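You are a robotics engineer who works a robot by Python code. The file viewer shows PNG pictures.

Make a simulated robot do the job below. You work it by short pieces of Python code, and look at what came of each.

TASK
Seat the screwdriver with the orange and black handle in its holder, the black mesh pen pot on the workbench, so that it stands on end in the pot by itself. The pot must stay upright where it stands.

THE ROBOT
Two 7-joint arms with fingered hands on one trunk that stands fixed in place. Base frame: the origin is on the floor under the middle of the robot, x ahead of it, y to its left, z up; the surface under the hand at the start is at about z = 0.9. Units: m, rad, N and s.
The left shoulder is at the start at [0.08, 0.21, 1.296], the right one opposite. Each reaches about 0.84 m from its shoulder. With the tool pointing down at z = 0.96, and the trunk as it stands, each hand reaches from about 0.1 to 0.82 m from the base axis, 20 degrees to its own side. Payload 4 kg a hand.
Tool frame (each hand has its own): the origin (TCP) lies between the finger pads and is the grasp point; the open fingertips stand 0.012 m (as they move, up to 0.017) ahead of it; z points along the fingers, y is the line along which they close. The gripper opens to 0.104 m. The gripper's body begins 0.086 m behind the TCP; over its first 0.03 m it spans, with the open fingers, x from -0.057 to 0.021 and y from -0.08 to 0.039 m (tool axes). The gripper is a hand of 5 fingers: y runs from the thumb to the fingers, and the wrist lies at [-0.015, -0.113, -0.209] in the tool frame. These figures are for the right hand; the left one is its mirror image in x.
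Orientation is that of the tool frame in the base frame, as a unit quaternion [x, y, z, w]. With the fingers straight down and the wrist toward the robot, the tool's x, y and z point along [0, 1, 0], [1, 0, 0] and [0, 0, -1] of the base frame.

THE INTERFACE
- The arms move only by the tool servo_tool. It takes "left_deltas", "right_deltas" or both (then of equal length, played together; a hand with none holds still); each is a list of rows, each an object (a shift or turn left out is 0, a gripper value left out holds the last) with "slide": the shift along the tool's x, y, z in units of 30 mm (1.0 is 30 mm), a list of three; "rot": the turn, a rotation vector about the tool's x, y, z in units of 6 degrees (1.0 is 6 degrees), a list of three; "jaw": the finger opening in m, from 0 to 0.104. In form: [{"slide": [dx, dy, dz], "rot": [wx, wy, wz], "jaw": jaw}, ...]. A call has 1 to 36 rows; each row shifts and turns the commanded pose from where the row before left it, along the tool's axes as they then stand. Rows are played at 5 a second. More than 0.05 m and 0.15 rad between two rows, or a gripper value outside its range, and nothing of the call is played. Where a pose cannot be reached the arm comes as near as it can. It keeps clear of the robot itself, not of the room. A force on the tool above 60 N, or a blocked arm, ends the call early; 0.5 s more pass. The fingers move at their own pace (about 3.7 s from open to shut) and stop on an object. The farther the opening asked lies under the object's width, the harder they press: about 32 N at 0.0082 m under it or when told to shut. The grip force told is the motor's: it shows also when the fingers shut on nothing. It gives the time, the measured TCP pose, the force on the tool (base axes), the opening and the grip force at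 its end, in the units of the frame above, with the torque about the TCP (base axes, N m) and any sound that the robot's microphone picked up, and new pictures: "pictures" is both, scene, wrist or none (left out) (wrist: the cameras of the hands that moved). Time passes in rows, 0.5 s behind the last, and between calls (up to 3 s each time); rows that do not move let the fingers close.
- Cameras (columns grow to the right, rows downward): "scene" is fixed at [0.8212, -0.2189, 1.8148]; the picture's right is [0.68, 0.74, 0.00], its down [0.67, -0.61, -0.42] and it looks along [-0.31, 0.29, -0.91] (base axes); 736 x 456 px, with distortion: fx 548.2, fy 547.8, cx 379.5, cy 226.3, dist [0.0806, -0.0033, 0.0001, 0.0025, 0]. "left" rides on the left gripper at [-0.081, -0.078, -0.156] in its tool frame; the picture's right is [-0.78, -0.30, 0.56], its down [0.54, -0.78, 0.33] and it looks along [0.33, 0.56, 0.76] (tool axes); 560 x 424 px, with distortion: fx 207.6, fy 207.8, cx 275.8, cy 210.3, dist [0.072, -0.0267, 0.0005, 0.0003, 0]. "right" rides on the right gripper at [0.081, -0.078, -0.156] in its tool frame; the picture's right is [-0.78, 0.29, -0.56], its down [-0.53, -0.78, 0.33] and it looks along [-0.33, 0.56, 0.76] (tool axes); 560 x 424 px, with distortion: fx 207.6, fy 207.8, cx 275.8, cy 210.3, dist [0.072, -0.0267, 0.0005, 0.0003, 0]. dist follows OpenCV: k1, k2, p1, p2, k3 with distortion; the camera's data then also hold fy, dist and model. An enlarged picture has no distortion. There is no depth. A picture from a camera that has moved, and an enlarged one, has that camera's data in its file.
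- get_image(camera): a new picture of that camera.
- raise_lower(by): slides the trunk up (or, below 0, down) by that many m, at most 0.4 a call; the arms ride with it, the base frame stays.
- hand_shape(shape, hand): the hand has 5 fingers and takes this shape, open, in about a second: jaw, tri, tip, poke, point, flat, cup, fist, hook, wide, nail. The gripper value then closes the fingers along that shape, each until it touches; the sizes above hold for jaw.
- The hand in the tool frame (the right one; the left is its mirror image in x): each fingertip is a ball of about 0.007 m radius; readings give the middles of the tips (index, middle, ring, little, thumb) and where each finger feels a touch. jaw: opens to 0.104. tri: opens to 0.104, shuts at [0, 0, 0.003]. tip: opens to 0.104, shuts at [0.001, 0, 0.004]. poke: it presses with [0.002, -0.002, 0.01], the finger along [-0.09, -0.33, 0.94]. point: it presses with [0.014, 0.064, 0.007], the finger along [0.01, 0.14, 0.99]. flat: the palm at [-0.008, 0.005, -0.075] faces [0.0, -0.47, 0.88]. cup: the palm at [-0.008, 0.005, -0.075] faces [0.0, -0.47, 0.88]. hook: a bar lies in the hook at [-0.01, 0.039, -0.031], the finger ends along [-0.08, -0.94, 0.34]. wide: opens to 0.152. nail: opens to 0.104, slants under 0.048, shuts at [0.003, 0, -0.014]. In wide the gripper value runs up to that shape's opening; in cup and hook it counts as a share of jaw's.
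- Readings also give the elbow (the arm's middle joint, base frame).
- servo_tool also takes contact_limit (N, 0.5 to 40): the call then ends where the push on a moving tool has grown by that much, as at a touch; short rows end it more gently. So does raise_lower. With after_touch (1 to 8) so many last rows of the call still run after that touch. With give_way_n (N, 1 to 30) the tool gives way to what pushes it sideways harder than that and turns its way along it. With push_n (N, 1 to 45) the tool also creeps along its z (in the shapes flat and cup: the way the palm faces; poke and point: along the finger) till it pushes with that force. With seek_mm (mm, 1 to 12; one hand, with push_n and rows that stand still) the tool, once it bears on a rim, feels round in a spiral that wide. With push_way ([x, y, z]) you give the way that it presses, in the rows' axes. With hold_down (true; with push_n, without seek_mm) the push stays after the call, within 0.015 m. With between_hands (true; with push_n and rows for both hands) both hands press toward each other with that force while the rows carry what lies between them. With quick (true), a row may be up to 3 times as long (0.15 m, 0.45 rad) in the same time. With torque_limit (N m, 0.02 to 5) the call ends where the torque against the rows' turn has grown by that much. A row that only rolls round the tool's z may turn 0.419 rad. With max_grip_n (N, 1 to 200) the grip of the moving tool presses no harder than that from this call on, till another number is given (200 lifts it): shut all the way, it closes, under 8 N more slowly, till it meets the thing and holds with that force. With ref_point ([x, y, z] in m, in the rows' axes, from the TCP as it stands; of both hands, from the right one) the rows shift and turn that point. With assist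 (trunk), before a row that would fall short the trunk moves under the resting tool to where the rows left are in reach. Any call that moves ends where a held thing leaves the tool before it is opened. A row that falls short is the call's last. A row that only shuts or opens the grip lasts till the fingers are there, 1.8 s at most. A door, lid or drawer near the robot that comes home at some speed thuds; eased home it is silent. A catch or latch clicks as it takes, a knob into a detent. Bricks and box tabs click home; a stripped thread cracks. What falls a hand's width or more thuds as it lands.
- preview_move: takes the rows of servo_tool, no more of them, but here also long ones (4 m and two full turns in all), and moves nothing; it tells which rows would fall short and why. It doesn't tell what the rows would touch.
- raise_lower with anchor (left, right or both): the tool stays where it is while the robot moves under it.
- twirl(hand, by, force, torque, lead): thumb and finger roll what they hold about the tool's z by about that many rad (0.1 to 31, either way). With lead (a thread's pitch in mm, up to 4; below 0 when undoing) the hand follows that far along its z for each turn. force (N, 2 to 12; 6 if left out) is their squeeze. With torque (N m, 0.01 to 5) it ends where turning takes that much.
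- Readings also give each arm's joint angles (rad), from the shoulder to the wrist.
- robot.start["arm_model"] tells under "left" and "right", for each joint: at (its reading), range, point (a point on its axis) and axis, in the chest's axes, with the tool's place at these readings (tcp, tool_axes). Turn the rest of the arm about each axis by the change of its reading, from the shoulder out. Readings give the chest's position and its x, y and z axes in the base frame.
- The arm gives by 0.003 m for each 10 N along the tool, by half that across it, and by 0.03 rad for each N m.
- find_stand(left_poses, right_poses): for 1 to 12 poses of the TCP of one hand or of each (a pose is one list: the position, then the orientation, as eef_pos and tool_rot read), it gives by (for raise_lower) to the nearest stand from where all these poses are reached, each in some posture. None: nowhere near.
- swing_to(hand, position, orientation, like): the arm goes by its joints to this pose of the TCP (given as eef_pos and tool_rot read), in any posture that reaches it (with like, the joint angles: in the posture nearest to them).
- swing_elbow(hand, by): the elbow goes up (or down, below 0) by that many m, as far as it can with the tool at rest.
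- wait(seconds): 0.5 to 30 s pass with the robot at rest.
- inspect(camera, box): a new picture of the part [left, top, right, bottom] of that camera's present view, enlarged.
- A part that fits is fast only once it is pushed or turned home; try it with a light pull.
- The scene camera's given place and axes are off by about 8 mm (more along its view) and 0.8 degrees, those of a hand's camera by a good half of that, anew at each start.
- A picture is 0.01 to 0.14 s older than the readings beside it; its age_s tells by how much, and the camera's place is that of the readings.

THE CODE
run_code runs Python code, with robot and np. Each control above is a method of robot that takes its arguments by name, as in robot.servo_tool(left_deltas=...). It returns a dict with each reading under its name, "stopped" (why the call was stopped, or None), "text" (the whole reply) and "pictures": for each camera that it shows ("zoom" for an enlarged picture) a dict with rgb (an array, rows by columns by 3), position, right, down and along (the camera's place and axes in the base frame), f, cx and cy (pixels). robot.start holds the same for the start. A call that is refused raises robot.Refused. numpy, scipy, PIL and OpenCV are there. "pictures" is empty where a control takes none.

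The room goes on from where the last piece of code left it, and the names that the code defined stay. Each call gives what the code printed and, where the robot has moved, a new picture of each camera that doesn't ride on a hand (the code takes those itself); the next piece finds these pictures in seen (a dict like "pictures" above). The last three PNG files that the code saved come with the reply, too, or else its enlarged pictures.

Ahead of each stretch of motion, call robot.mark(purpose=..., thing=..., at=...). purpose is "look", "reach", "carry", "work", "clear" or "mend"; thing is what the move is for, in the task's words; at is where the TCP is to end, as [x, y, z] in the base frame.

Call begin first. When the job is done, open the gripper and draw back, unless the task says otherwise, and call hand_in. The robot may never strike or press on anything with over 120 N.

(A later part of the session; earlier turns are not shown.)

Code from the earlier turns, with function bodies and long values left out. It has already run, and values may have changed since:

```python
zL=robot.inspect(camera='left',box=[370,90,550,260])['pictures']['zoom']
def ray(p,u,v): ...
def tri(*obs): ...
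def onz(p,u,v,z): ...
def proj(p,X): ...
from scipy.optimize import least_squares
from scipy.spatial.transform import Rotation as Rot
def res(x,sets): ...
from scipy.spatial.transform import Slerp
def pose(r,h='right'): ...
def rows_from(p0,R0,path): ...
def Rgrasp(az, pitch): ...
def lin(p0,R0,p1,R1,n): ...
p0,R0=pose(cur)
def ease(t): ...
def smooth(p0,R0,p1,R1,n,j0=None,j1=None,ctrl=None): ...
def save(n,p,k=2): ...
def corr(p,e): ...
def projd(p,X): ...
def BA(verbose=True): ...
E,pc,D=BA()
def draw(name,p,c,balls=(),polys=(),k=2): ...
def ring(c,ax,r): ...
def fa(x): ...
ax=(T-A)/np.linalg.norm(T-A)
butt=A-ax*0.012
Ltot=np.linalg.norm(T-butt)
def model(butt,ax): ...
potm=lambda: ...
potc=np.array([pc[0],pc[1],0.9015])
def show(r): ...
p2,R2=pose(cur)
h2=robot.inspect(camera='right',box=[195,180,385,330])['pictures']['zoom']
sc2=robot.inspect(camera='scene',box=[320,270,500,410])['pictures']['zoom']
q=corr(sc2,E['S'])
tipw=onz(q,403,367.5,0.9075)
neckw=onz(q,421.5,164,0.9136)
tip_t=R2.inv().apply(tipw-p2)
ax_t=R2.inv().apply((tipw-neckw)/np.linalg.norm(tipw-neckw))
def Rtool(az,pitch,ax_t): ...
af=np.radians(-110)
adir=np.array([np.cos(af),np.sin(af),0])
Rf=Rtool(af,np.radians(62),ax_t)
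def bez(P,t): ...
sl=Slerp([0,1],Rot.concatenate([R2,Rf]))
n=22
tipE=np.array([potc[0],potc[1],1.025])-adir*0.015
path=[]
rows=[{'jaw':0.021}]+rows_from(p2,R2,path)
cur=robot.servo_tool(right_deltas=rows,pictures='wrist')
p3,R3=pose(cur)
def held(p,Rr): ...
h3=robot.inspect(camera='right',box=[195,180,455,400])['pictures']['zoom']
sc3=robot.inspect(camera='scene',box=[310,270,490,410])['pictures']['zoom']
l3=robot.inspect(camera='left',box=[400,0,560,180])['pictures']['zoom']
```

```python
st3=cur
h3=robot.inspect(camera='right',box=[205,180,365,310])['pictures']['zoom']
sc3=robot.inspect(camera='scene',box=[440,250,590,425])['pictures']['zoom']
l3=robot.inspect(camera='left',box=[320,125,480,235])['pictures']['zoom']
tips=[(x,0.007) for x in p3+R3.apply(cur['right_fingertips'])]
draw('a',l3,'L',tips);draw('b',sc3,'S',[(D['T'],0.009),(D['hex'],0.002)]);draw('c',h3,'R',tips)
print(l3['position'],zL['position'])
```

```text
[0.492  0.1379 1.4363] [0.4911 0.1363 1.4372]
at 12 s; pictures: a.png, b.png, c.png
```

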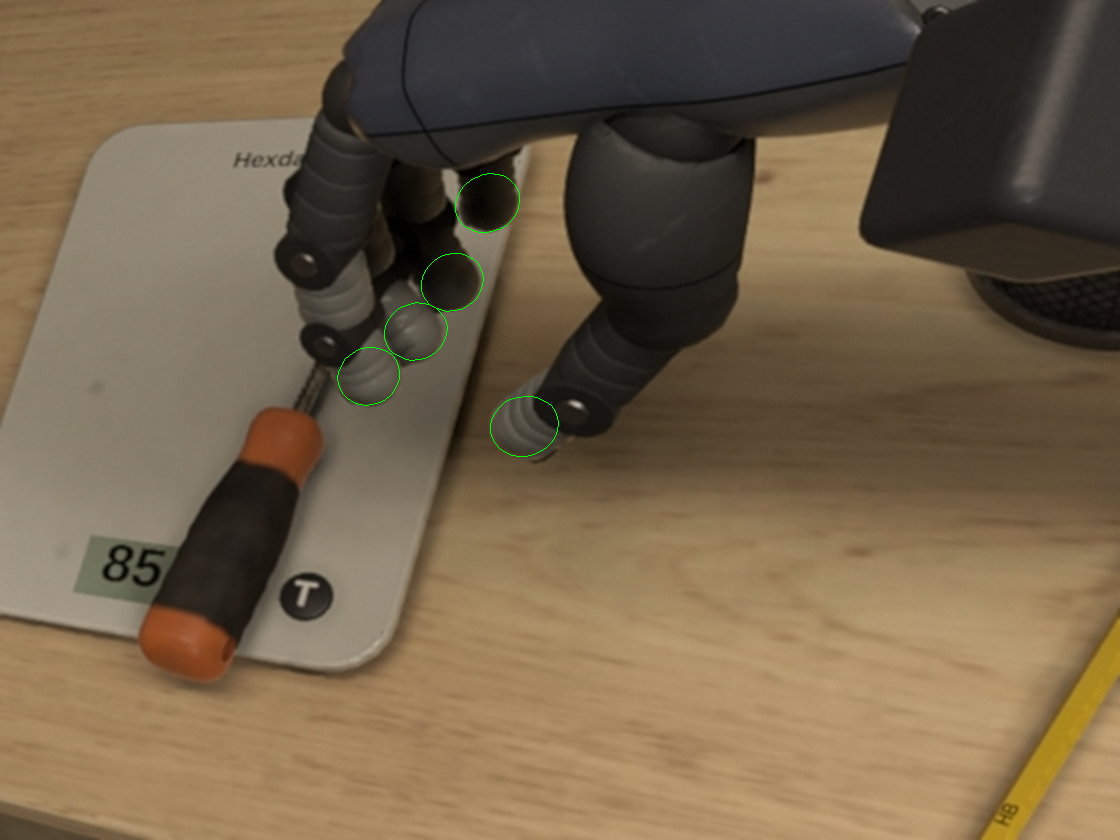

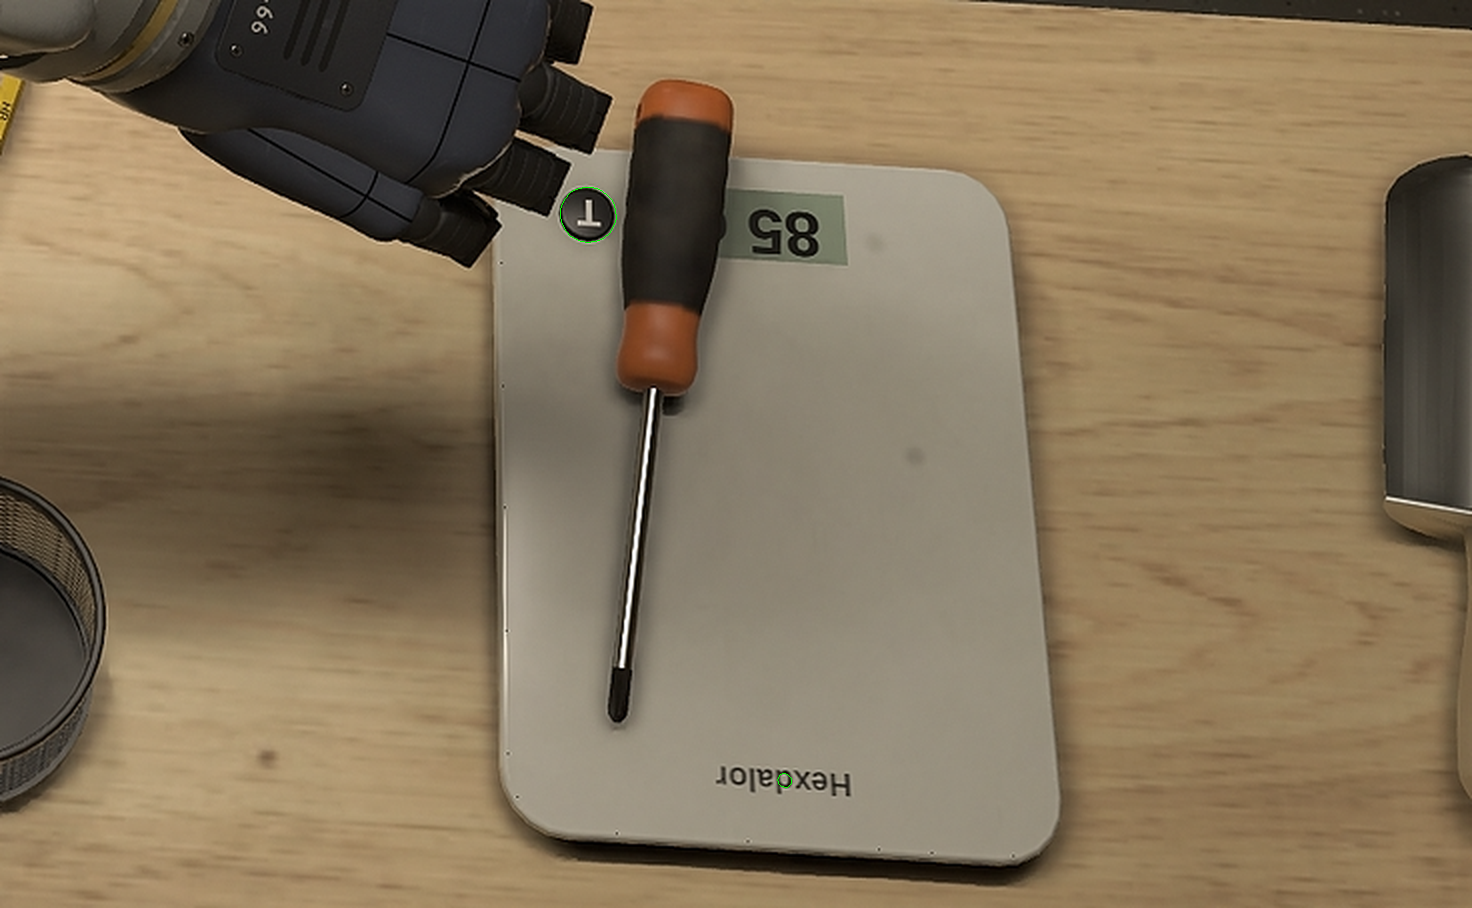

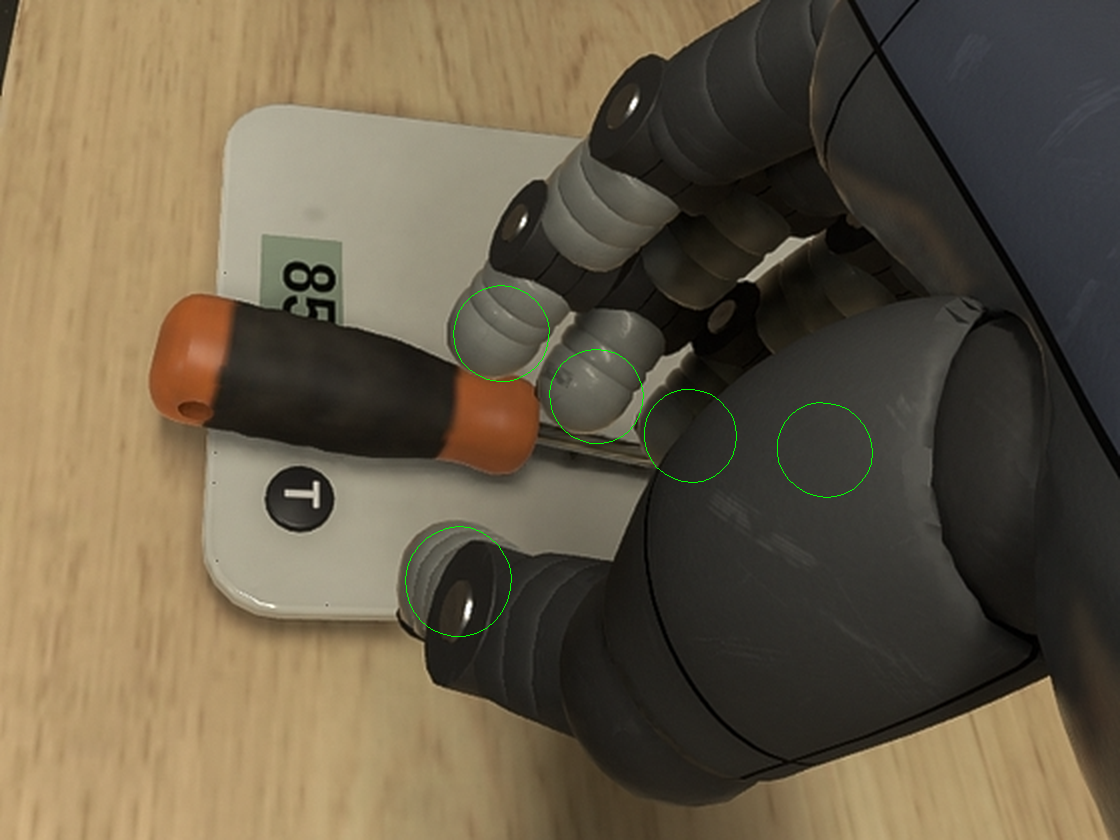

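```python
qL=corr(l3,E['L']);qR=corr(h3,E['R']);qS=corr(sc3,E['S'])
hf=lambda u,v:(u/2-0.5,v/2-0.5)
J={'iDIP':((325,346),(516,223)),'iPIP':((304,265),(624,104)),'tIP':((572,413),(457,609))}
for k,(a,b) in J.items():
    x,r=tri((qL,*hf(*a)),(qR,*hf(*b)));print(k,R3.inv().apply(x-p3),r)
def on_toolx(q,u,v,x,p,Rr):
    o,d=ray(q,u,v);o=Rr.inv().apply(o-p);d=Rr.inv().apply(d);return o+d*(x-o[0])/d[0]
print('at first grasp: DIP',on_toolx(corr(h2,E['R']),*hf(503,173),0.0125,p2,R2),'PIP',on_toolx(corr(h2,E['R']),*hf(596,73),0.013,p2,R2))
def fit_axis(sil,shaft,tipobs,x0,sA=0.035):
    def fa(x):
        A=x[:3];T=x[3:6];ax=(T-A)/np.linalg.norm(T-A);r=[(np.linalg.norm(T-A)-(Ltot-sA))/0.0002]
        for q,uv in tipobs:
            o,d=ray(q,*uv);r+=list(np.cross(T-o,d)/0.0007)
        for grp,rad in ((sil,0.0166),(shaft,0)):
            for q,P in grp:
                for u,v in P:
                    o,d=ray(q,u,v);n=np.cross(d,ax);n/=np.linalg.norm(n);dd=(o-A)@n
                    r.append(((abs(dd) if rad else dd)-rad)/0.0007)
        return r
    s=least_squares(fa,x0,x_scale=0.01);A=s.x[:3];T=s.x[3:6];ax=(T-A)/np.linalg.norm(T-A)
    print('cost',s.cost,'A',A,'tip',T,'ax',ax,'az',np.degrees(np.arctan2(ax[1],ax[0])),'pitch',np.degrees(np.arcsin(-ax[2])))
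    return T-ax*Ltot,ax
H=lambda P:[hf(*x) for x in P]
butt2,ax2=fit_axis([(qS,H([(634,130),(731,140),(624,205),(722,215)])),(qL,H([(150,604),(242,638),(182,545),(277,570)])),(qR,H([(236,301),(215,427),(340,326),(320,452)]))],
 [(qS,H([(654,400),(637,530)])),(qL,H([(305,405),(318,378)])),(qR,H([(545,435),(620,447)]))],[(qS,hf(617,722))],np.r_[0.745,0.16,0.936,0.85,0.03,0.925])
print(butt2)
a2=np.array([ax2[0],ax2[1],0]);a2/=np.linalg.norm(a2);y2=np.array([-a2[1],a2[0],0])
print('T: s,y',(D['T']-butt2)@a2,(D['T']-butt2)@y2)
print(tri((qS,*hf(588,214)),(qL,*hf(306,595)),(qR,*hf(300,498))),D['T'])
for uv in ((600,150),(760,159)):
    e_=onz(qS,*hf(*uv),0.920);print('edge',(e_-butt2)@a2,(e_-butt2)@y2)
t3=robot.inspect(camera='right',box=[215,225,275,285])['pictures']['zoom'];save('t3',t3,2)
```

```text
iDIP [ 0.0173  0.0243 -0.0118] [0.0001, 0.0001]
iPIP [ 0.0198  0.0315 -0.0362] [0.0, 0.0]
tIP [ 0.0118 -0.0306 -0.0199] [0.0002, 0.0002]
at first grasp: DIP [ 0.0125  0.0379 -0.0018] PIP [ 0.013   0.0486 -0.0242]
cost 11.50253585785252 A [0.7482 0.1568 0.9392] tip [0.8498 0.0241 0.9282] ax [ 0.6068 -0.7921 -0.0657] az -52.54721143541589 pitch 3.76637289953832
[0.7269 0.1846 0.9415]
T: s,y 0.041556010839478144 -0.02407209153320458
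(array([0.733 , 0.1353, 0.9251]), [0.0004, 0.0007, 0.0007]) [0.7331 0.1369 0.9209]
edge 0.01809319393040969 -0.022427467072814056
edge 0.010969145014079062 0.03003765662042388
at 12 s; pictures: t3.png
```

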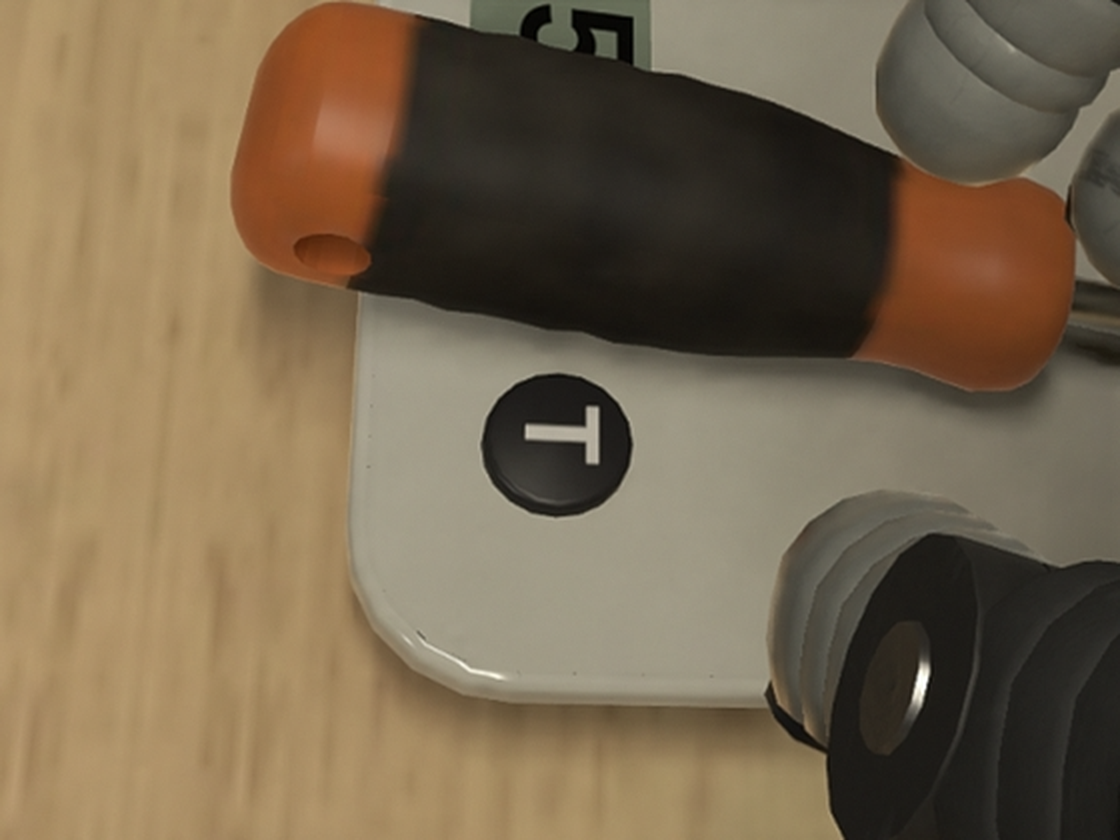

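```python
AM=robot.start['arm_model']
def fk(h,qj):
    m=AM[h];T=np.eye(4);pts=[]
    for i in range(7):
        pt=np.array(m['point'][i]);Rm=Rot.from_rotvec(np.array(m['axis'][i])*(qj[i]-m['at'][i])).as_matrix()
        pts.append(T[:3,:3]@pt+T[:3,3]);M=np.eye(4);M[:3,:3]=Rm;M[:3,3]=pt-Rm@pt;T=T@M
    return T[:3,:3]@np.array(m['tcp'])+T[:3,3],Rot.from_matrix(T[:3,:3]@np.array(m['tool_axes']).T),np.array(pts)
def ik(h,p,Rr,q0,dz=0):
    c=np.array(cur['chest position'])+[0,0,dz];C=Rot.from_matrix(np.array(cur['chest axes']).T)
    pt=C.inv().apply(p-c);Rt=C.inv()*Rr;lo,hi=np.array(AM[h]['range']).T;q0=np.clip(q0,lo+1e-3,hi-1e-3)
    def f(qj):
        a,b,_=fk(h,qj);return np.r_[(a-pt)*1000,(Rt.inv()*b).as_rotvec()*300,(qj-q0)*0.5]
    s=least_squares(f,q0,bounds=(lo,hi));return s.x,np.linalg.norm(s.fun[:6])
# screwdriver from the fixed camera, on the scale's top
Aw=onz(qS,*hf(673,210),0.9365);Tw=onz(qS,*hf(617,722),0.927)
ax2=(Tw-Aw)/np.linalg.norm(Tw-Aw);butt2=Tw-ax2*Ltot;az2=np.arctan2(ax2[1],ax2[0]);print(butt2,ax2,np.degrees(az2))
a2=np.array([np.cos(az2),np.sin(az2),0]);y2=np.array([-a2[1],a2[0],0]);print('T: s,y',(D['T']-butt2)@a2,(D['T']-butt2)@y2)
pgl=butt2+ax2*0.058;pgl[2]=0.933;print(pgl)
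ql=np.array(cur['left_joint angles'])
for th in (-4,-7,-10):
    for dz in (0,-0.08,-0.15):
        print('grasp',th,dz,*ik('left',pgl,Rgrasp(az2,np.radians(th)),ql,dz))
print('right',*ik('right',butt2+ax2*0.045-[0,0,0.003],Rgrasp(az2,np.radians(10)),np.array(cur['right_joint angles']),-0.15))
qg,_=ik('left',pgl,Rgrasp(az2,np.radians(-7)),ql,-0.12)
for azf in (-125,-140,-155,-170):
    af=np.radians(azf);ad=np.array([np.cos(af),np.sin(af),0]);d=ad*np.cos(np.radians(58))-np.array([0,0,1])*np.sin(np.radians(58))
    pf=potc+ad*0.035+[0,0,0.003]-d*0.1445
    for back in (0.13,0):
        print(azf,back,*ik('left',pf-d*back,Rgrasp(af,np.radians(47)),qg,-0.12))
```

```text
[0.7269 0.1849 0.9389] [ 0.6081 -0.7917 -0.0588] -52.469951300622924
T: s,y 0.04184876987726673 -0.02433712642134732
[0.7622 0.139  0.933 ]
grasp -4 0 [-0.1879  1.2983 -0.8331  0.0349  0.2568 -0.9012  1.1557] 5.074634189860931
grasp -4 -0.08 [-0.1099  1.3509 -0.7839  0.2595  0.2323 -1.1339  1.0989] 0.008118069954865172
grasp -4 -0.15 [-0.0875  1.4409 -0.76    0.334   0.2486 -1.2737  1.0438] 0.00654038461296221
grasp -7 0 [-0.1579  1.2766 -0.8161  0.0842  0.2557 -0.8859  1.1696] 0.016262684036960635
grasp -7 -0.08 [-0.0603  1.2997 -0.7542  0.3761  0.2136 -1.1443  1.1202] 0.005585334768585925
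grasp -7 -0.15 [-0.0439  1.3945 -0.7316  0.4391  0.2387 -1.2812  1.066 ] 0.004783671047101437
grasp -10 0 [-0.0892  1.2102 -0.7745  0.2427  0.2074 -0.9129  1.1971] 0.008215731356371587
grasp -10 -0.08 [-0.0211  1.2547 -0.7268  0.4681  0.1997 -1.1419  1.1366] 0.004327827580367762
grasp -10 -0.15 [-0.0081  1.3522 -0.7048  0.5262  0.2308 -1.279   1.0847] 0.0037831093563110703
right [-0.3769  1.5318 -0.9427  0.0349  1.2888 -0.8738 -0.3001] 52.13828436029317
-125 0.13 [-0.4723  1.7362 -0.8464  0.0865  0.1829 -1.0397 -0.2454] 0.008264824585786033
-125 0 [-0.4709  1.4841 -1.0155  0.3582  0.1678 -1.116   0.0391] 0.002133702516884639
-140 0.13 [-0.4187  1.7283 -0.7362  0.0995  0.33   -0.8866 -0.5683] 0.009756592565320715
-140 0 [-0.3044  1.4305 -1.0613  0.5989  0.3477 -1.0062 -0.1742] 0.0019143997373515717
-155 0.13 [-0.3935  1.7447 -0.5264  0.0349  0.4736 -0.7711 -0.9954] 5.908158745087807
-155 0 [-0.2009  1.4015 -1.0413  0.687   0.5713 -0.865  -0.4946] 0.003150379892660015
-170 0.13 [-0.3562  1.7318 -0.3319  0.0349  0.6392 -0.7736 -1.4216] 20.663555413842175
-170 0 [-0.1729  1.3631 -0.8726  0.6611  0.8176 -0.803  -0.9911] 0.005163584113128872
at 12 s; pictures: none, as the robot has not moved
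```

```python
TH=np.radians(-7)
Rgl=Rgrasp(az2,TH)
qg,_=ik('left',pgl,Rgl,ql,-0.08)
for azf in (-130,-140,-150):
    af=np.radians(azf);ad=np.array([np.cos(af),np.sin(af),0])
    for tp,pi in ((potc+[0,0,0.125],74),(potc+ad*0.035+[0,0,0.003],58)):
        d=ad*np.cos(np.radians(pi))-np.array([0,0,1])*np.sin(np.radians(pi))
        print(azf,pi,*ik('left',tp-d*0.1445,Rgrasp(af,np.radians(pi-10.4)),qg,-0.08))
pl,Rl=pose(cur,'left');pr,Rr_=pose(cur,'right')
ppl=pgl+[0,0,0.045+0.08]
lp=[(pl,Rl,0.104)]*3+smooth(pl,Rl,ppl,Rgl,17,0.104,0.066,ctrl=[0.72,0.17,1.2])
rp=smooth(pr,Rr_,np.array([0.52,-0.35,1.22]),R0,18,0.021,0.104,ctrl=[0.6,-0.1,1.2]);rp+= [rp[-1]]*2
lrows=rows_from(pl,Rl,lp);rrows=rows_from(pr,Rr_,rp)
pv=robot.preview_move(left_deltas=lrows,right_deltas=rrows)['text'];print(pv)
def showl(r):
    print('stopped',r['stopped']);print('\n'.join(l for l in r['text'].split('\n') if not l.startswith(('right','chest axes'))))
if pv.startswith('every row is in reach'):
    robot.mark(purpose='mend',thing='screwdriver with the orange and black handle',at=(pgl+[0,0,0.045]).tolist())
    cur=robot.servo_tool(left_deltas=lrows,right_deltas=rrows)
    print(cur['stopped'],cur['left_eef_pos'],ppl,cur['right_eef_pos'])
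    if cur['stopped'] is None:
        cur=robot.raise_lower(by=-0.08);showl(cur)
    p4,R4=pose(cur,'left');st4=cur
    tips=[(x,0.007) for x in p4+R4.apply(cur['left_fingertips'])]
    l4=robot.inspect(camera='left',box=[200,175,370,320])['pictures']['zoom']
    draw('a',l4,'L',tips+[(D['T'],0.009)],model(butt2,ax2))
    r4=robot.get_image(camera='right')['pictures']['right'];draw('c',r4,'R',tips,potm())
```

```text
-130 74 [-0.4653  1.574  -1.1426  0.4581  0.1011 -1.1785 -0.0926] 0.0015441545301132114
-130 58 [-0.4101  1.396  -1.0689  0.4512  0.1882 -1.0368  0.0385] 0.0015679026781282401
-140 74 [-0.3226  1.5479 -1.1874  0.6691  0.2259 -1.0993 -0.178 ] 0.001569799934387994
-140 58 [-0.3027  1.3678 -1.1074  0.5925  0.3077 -0.947  -0.1083] 0.0018384699622685677
-150 74 [-0.2091  1.5379 -1.2165  0.7973  0.3611 -0.9776 -0.2888] 0.002045730665131067
-150 58 [-0.2214  1.3529 -1.1236  0.6676  0.4567 -0.8391 -0.3023] 0.0026539148110558295
every row is in reach
left fingertips at the last pose, as now bent (base frame): [[0.811, 0.168, 1.056], [0.801, 0.182, 1.053], [0.791, 0.196, 1.055], [0.779, 0.208, 1.072], [0.714, 0.101, 1.057]]
right fingertips at the last pose, as now bent (base frame): [[0.535, -0.344, 1.216], [0.536, -0.361, 1.216], [0.537, -0.377, 1.22], [0.539, -0.393, 1.232], [0.499, -0.35, 1.217]]
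None [0.7623, 0.1355, 1.0568] [0.7622 0.139  1.058 ] [0.5177, -0.3496, 1.2197]
stopped None
t: 18.7
left_eef_pos: [0.7626, 0.1359, 0.98]
left_tool_rot: [0.443, 0.895, -0.028, 0.054]
left_contact_force: [0.1, -0.5, -0.3]
left_torque: [0.0, 0.01, 0.01]
left_gripper_width: 0.0666
left_grip_force: 0.1
left_shape: jaw
left_fingertips: [[-0.0057, 0.0405, 0.0036], [0.0112, 0.0401, 0.0047], [0.0269, 0.0408, -0.0002], [0.0421, 0.0433, -0.0132], [0.0, -0.0404, 0.0029]]
left_joint angles: [-0.03, 1.365, -0.803, 0.45, 0.291, -1.25, 1.098]
left_elbow: [0.3702, 0.2149, 1.1402]
trunk travel left (down, up): [-0.591, 0.249]
chest position: [0.0032, -0.0008, 1.2163]
at 19 s; pictures: scene, a.png, c.png
```

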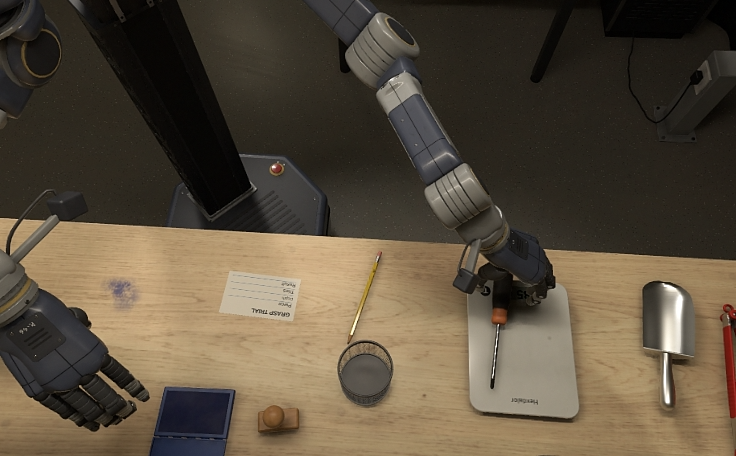

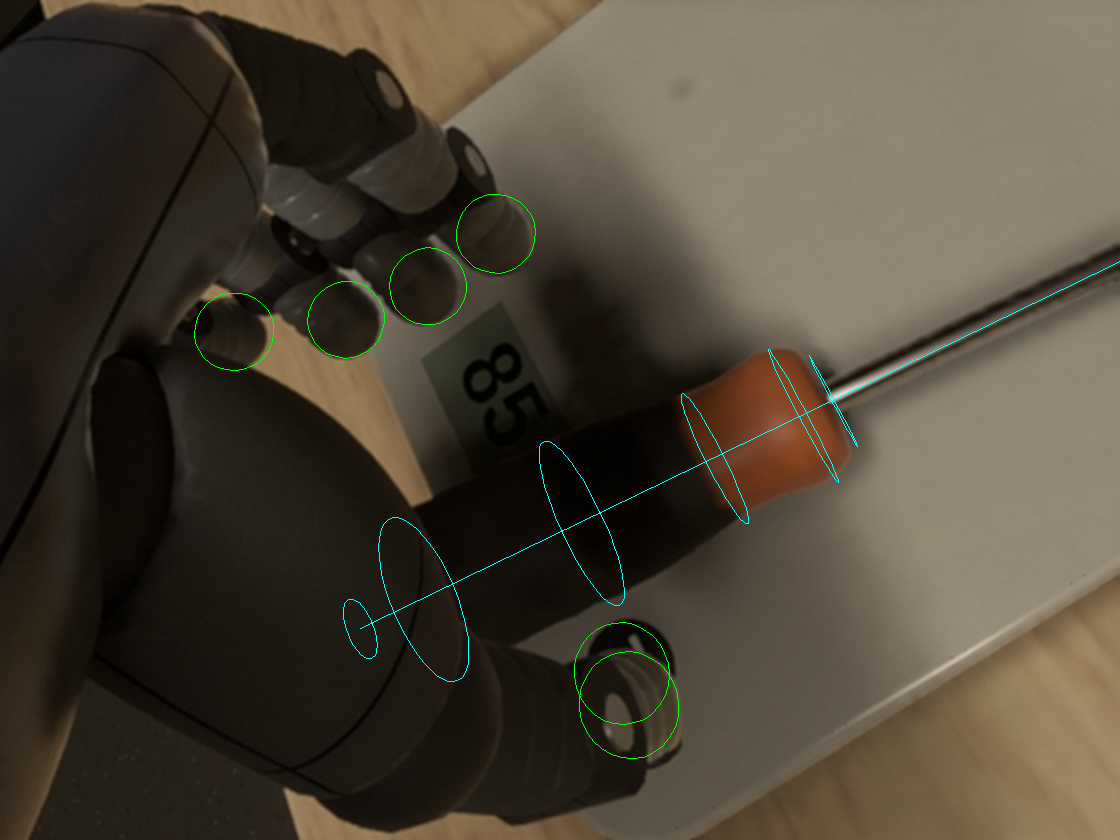

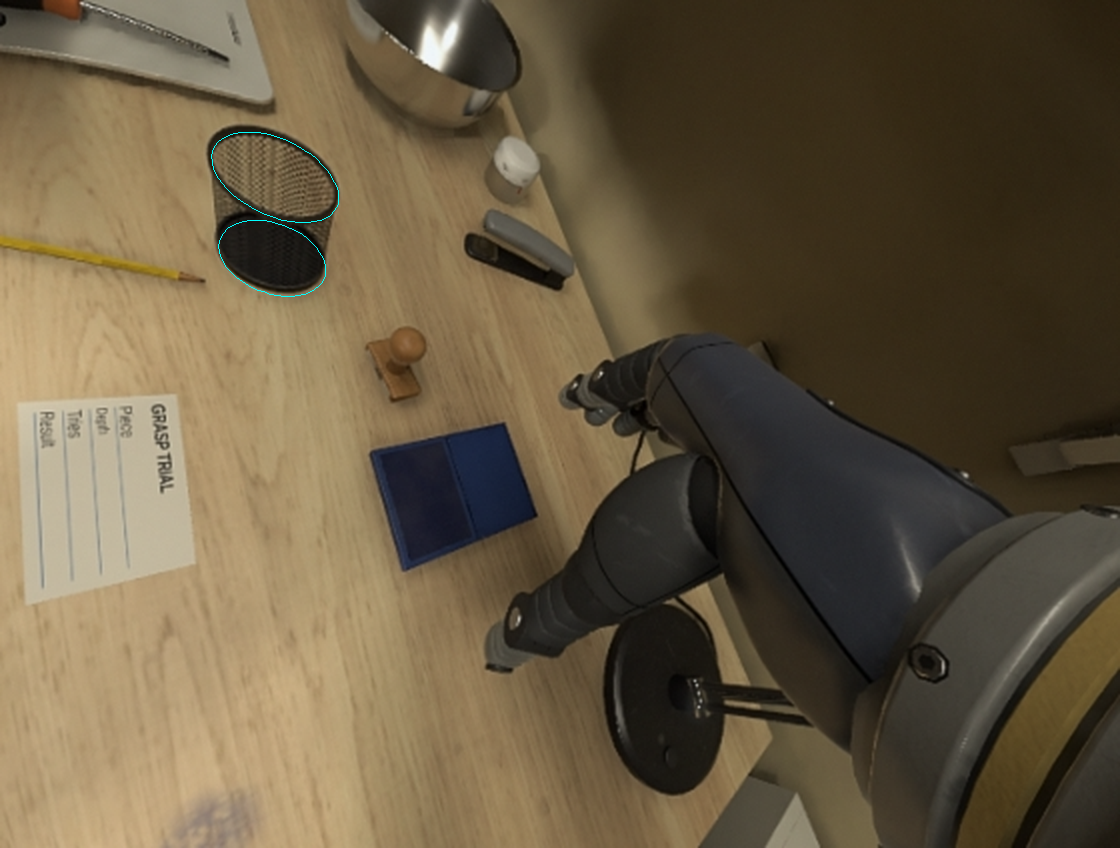

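```python
l4b=robot.inspect(camera='left',box=[245,130,475,330])['pictures']['zoom']
feat={'d2':(843,196),'d3':(847,266),'spot':(914,456),'T':(588,214),'H':(850,785),'r':(717,779)}
F={k:onz(qS,*hf(*v),0.9203+(0.001 if k=='T' else 0)) for k,v in feat.items()}
draw('a',l4b,'L',[(x,0.002) for x in F.values()]+[(Tw,0.002)],[])
print({k:(projd(corr(l4b,E['L']),x)+0.5)*2 for k,x in F.items()})
print({k:(projd(corr(l4,E['L']),x)+0.5)*2 for k,x in F.items()})
sc4=robot.inspect(camera='scene',box=[460,255,570,335])['pictures']['zoom'];draw('b',sc4,'S',tips,model(butt2,ax2))
```

```text
{'d2': array([148.5812, 453.4344]), 'd3': array([208.3111, 410.504 ]), 'spot': array([340.7327, 256.5417]), 'T': array([299.3491, 678.6867]), 'H': array([685.0975,  97.8243]), 'r': array([800.6648, 182.8588])}
{'d2': array([413.3335, 363.7228]), 'd3': array([495.4756, 304.6839]), 'spot': array([677.5851,  92.951 ]), 'T': array([620.6733, 673.4954]), 'H': array([1151.1643, -125.3212]), 'r': array([1310.0954,   -8.3796])}
at 19 s; pictures: a.png, b.png
```

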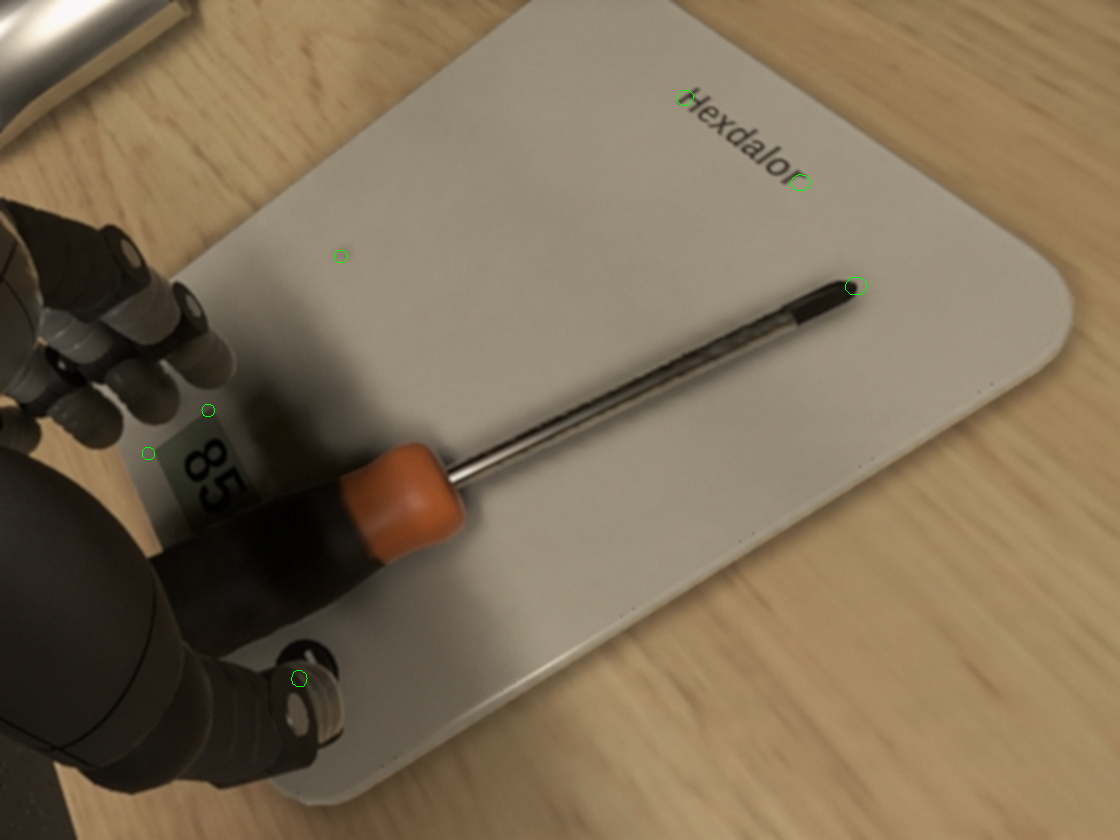

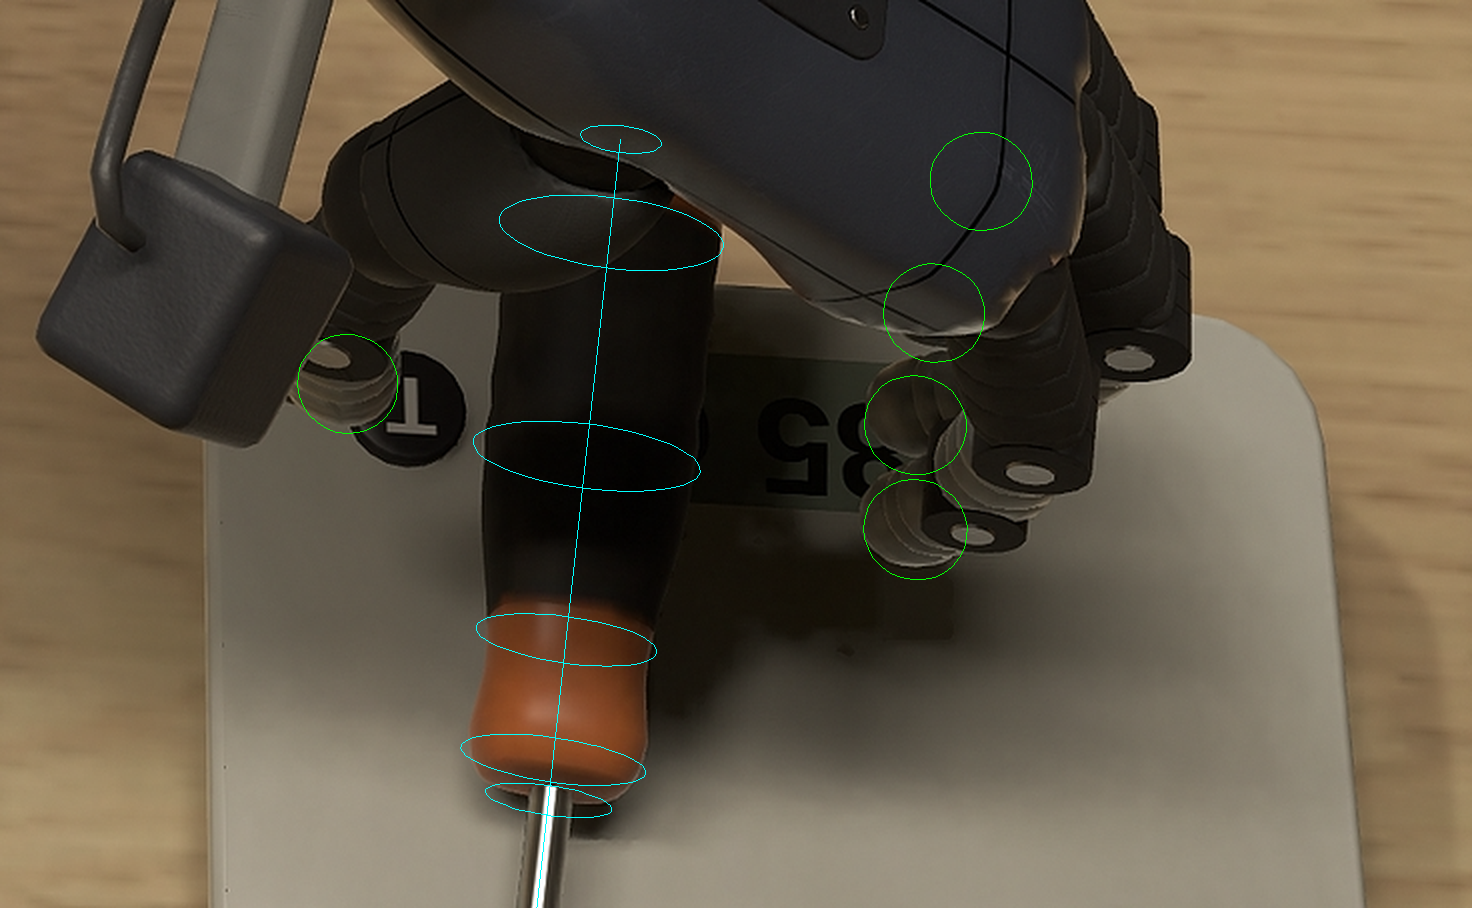

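```python
pa=np.array([0.7616,0.1373,0.980])
tg=np.array([pgl[0],pgl[1],0.9375])
path=smooth(pa,R4,tg,Rgl,6,0.066,0.048,ctrl=[tg[0],tg[1],0.96])
path+=[(tg-[0,0,0.001*i],Rgl,0.048) for i in range(1,11)]
path+=[(path[-1][0]+[0,0,0.0015],Rgl,0.048)]
robot.mark(purpose='mend',thing='screwdriver with the orange and black handle',at=pgl.tolist())
cur=robot.servo_tool(left_deltas=rows_from(pa,R4,path),contact_limit=2,after_touch=1)
showl(cur);p5,R5=pose(cur,'left')
tips=[(x,0.007) for x in p5+R5.apply(cur['left_fingertips'])]
print([t[0] for t in tips]);print('axis in tool',R5.inv().apply(butt2+ax2*0.058-p5),R5.inv().apply(ax2))
l5=robot.inspect(camera='left',box=[200,175,370,320])['pictures']['zoom'];draw('a',l5,'L',tips,model(butt2,ax2))
sc5=robot.inspect(camera='scene',box=[460,255,570,335])['pictures']['zoom'];draw('b',sc5,'S',tips,model(butt2,ax2))
```

```text
stopped None
t: 23.9
left_eef_pos: [0.7607, 0.1369, 0.9344]
left_tool_rot: [0.439, 0.897, -0.024, 0.055]
left_contact_force: [0.8, -0.3, -0.1]
left_torque: [0.0, 0.02, -0.04]
left_gripper_width: 0.0472
left_grip_force: 0.1
left_shape: jaw
left_fingertips: [[-0.0065, 0.0304, 0.0045], [0.0115, 0.0314, 0.005], [0.0287, 0.032, -0.0005], [0.0421, 0.0326, -0.0123], [-0.0007, -0.0321, 0.0038]]
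left_joint angles: [-0.04, 1.299, -0.812, 0.417, 0.251, -1.168, 1.141]
left_elbow: [0.3656, 0.2139, 1.1197]
left joints allow a turn about the tool's z of: [1.396, -0.175]
a touch in row 14; it went on from row 17
trunk travel left (down, up): [-0.59, 0.25]
chest position: [0.0033, -0.0008, 1.2163]
[array([0.789 , 0.1501, 0.9309]), array([0.7789, 0.1647, 0.9282]), array([0.7684, 0.1791, 0.9316]), array([0.7598, 0.191 , 0.9417]), array([0.7361, 0.1163, 0.9305])]
axis in tool [ 0.0006  0.0025 -0.0012] [-0.9841 -0.0061  0.1777]
at 24 s; pictures: scene, a.png, b.png
```

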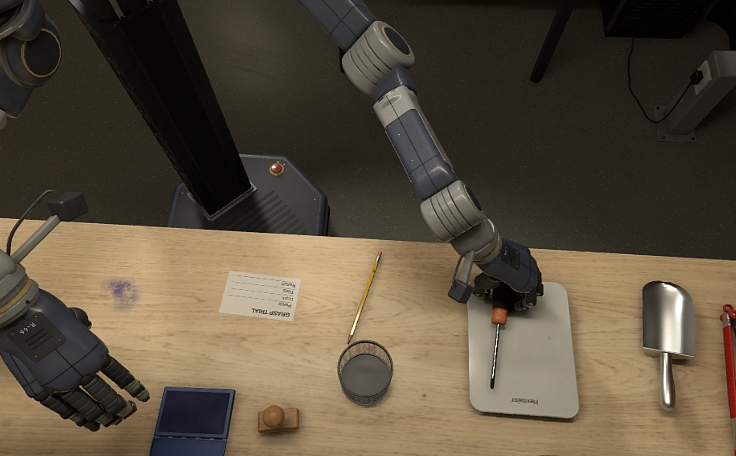

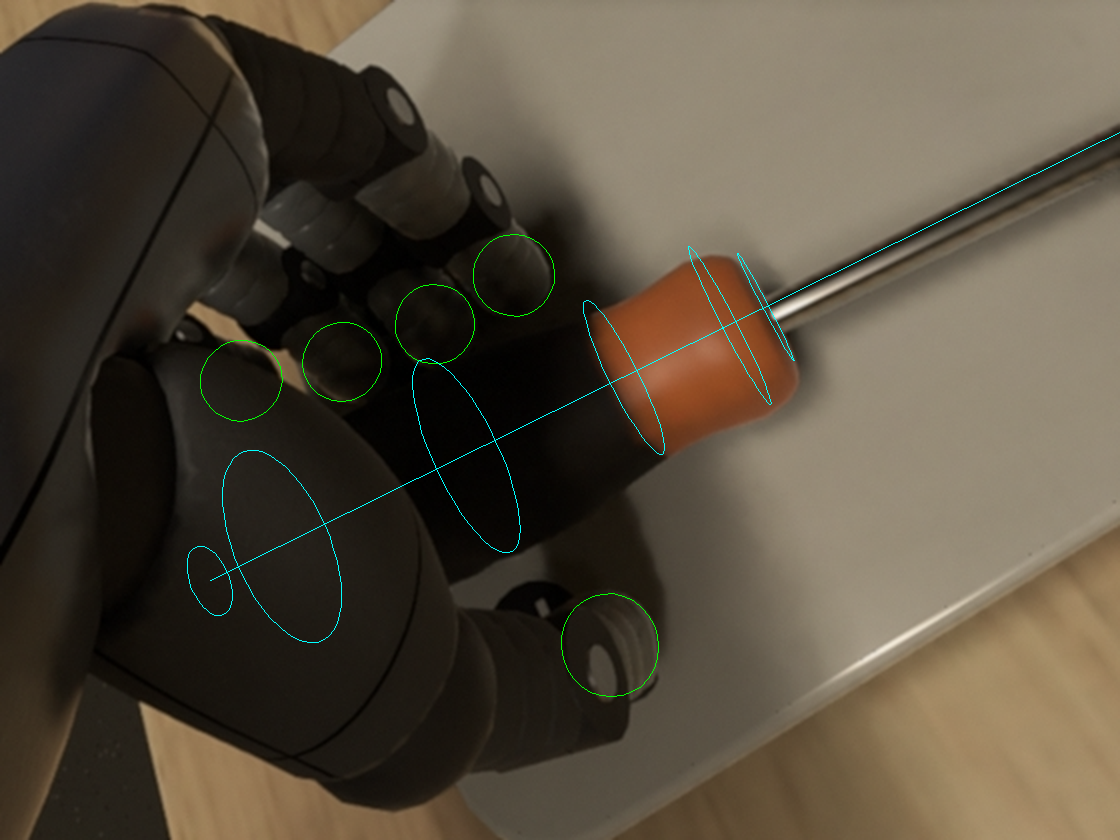

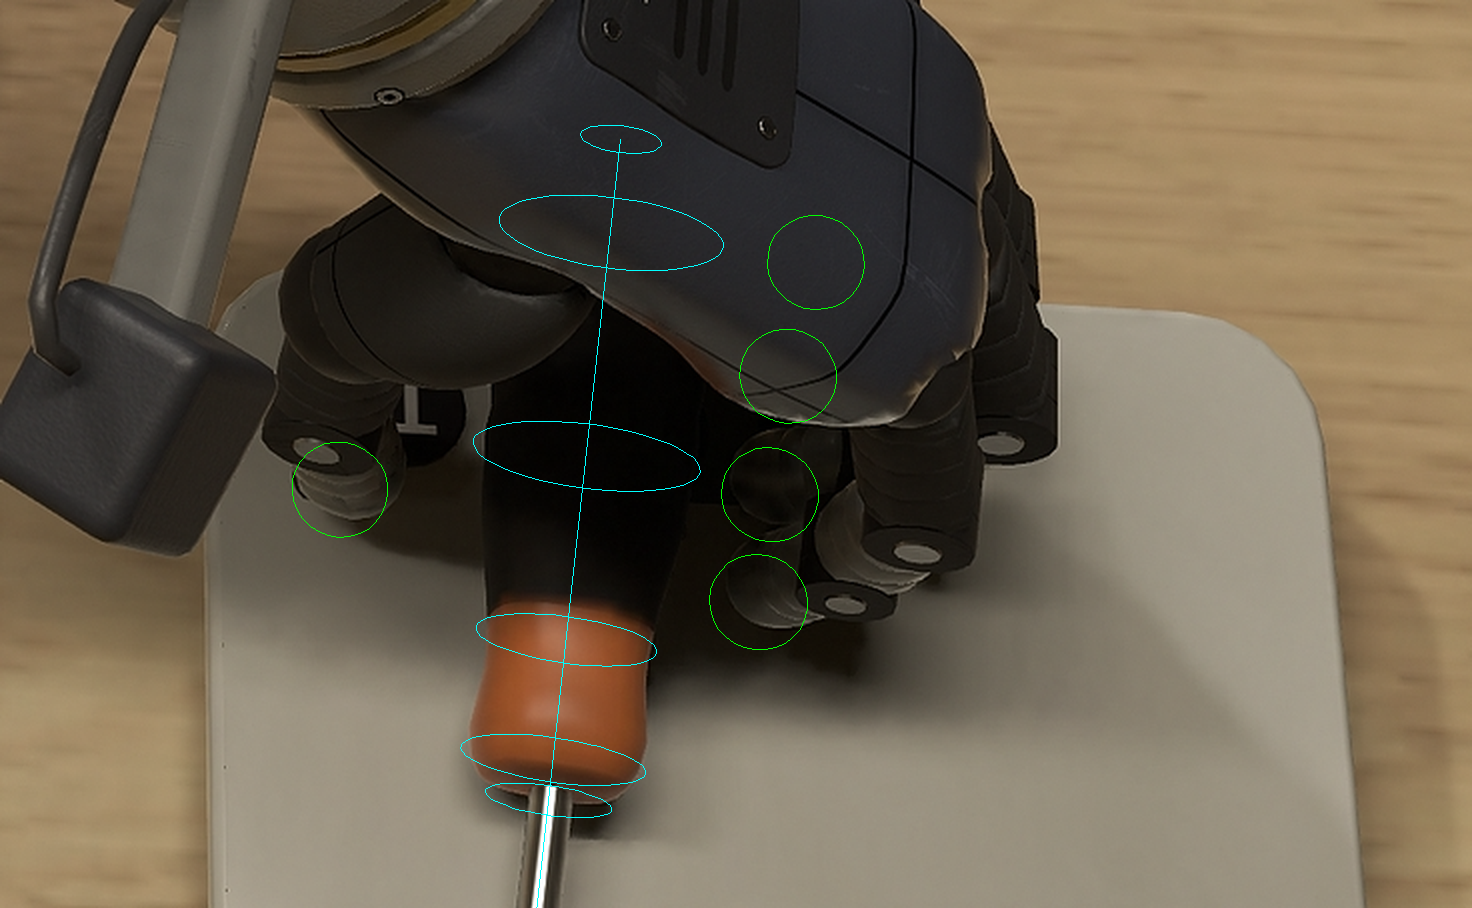

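```python
dw=np.array([0,0,-0.0014])+a2*0.001+y2*0.0008
robot.mark(purpose='mend',thing='screwdriver with the orange and black handle',at=(p5+dw).tolist())
cur=robot.servo_tool(left_deltas=[{'slide':(R5.inv().apply(dw)/0.03).tolist(),'jaw':0.021},{'jaw':0.021},{},{},{}],max_grip_n=10)
showl(cur);p5,R5=pose(cur,'left')
tips=[(x,0.007) for x in p5+R5.apply(cur['left_fingertips'])]
def bright(p,g=0.6):
    q=dict(p);q['rgb']=(255*(p['rgb']/255.)**g).astype(np.uint8);return q
l5=robot.inspect(camera='left',box=[200,175,370,320])['pictures']['zoom'];draw('a',bright(l5),'L',tips,model(butt2,ax2))
l5b=robot.inspect(camera='left',box=[245,130,475,330])['pictures']['zoom']
sc5=robot.inspect(camera='scene',box=[460,265,540,395])['pictures']['zoom'];draw('b',bright(sc5),'S',tips,model(butt2,ax2))
```

```text
stopped None
t: 25.2
left_eef_pos: [0.7628, 0.1388, 0.9328]
left_tool_rot: [0.439, 0.896, -0.025, 0.054]
left_contact_force: [-0.5, -0.3, -0.1]
left_mean force: [-0.14, -0.22, -0.09]
left_torque: [-0.03, 0.01, -0.01]
left_gripper_width: 0.025
left_grip_force: 10.0
left_shape: jaw
left_fingertips: [[-0.0061, 0.0194, 0.0046], [0.0103, 0.0191, 0.0043], [0.0269, 0.0178, 0.0001], [0.0424, 0.0164, -0.0121], [-0.0015, -0.0183, 0.0022]]
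left_touch: [[-0.0048, 0.0145, 0.0024], [0.0109, 0.0134, 0.0025], [0.0277, 0.0119, -0.0014], -, [0.0002, -0.0133, 0.0023]]
left_joint angles: [-0.045, 1.3, -0.81, 0.4, 0.253, -1.157, 1.141]
left_elbow: [0.3661, 0.212, 1.1212]
left joints allow a turn about the tool's z of: [1.396, -0.175]
trunk travel left (down, up): [-0.59, 0.25]
chest position: [0.0034, -0.0011, 1.2163]
at 25 s; pictures: scene, a.png, b.png
```

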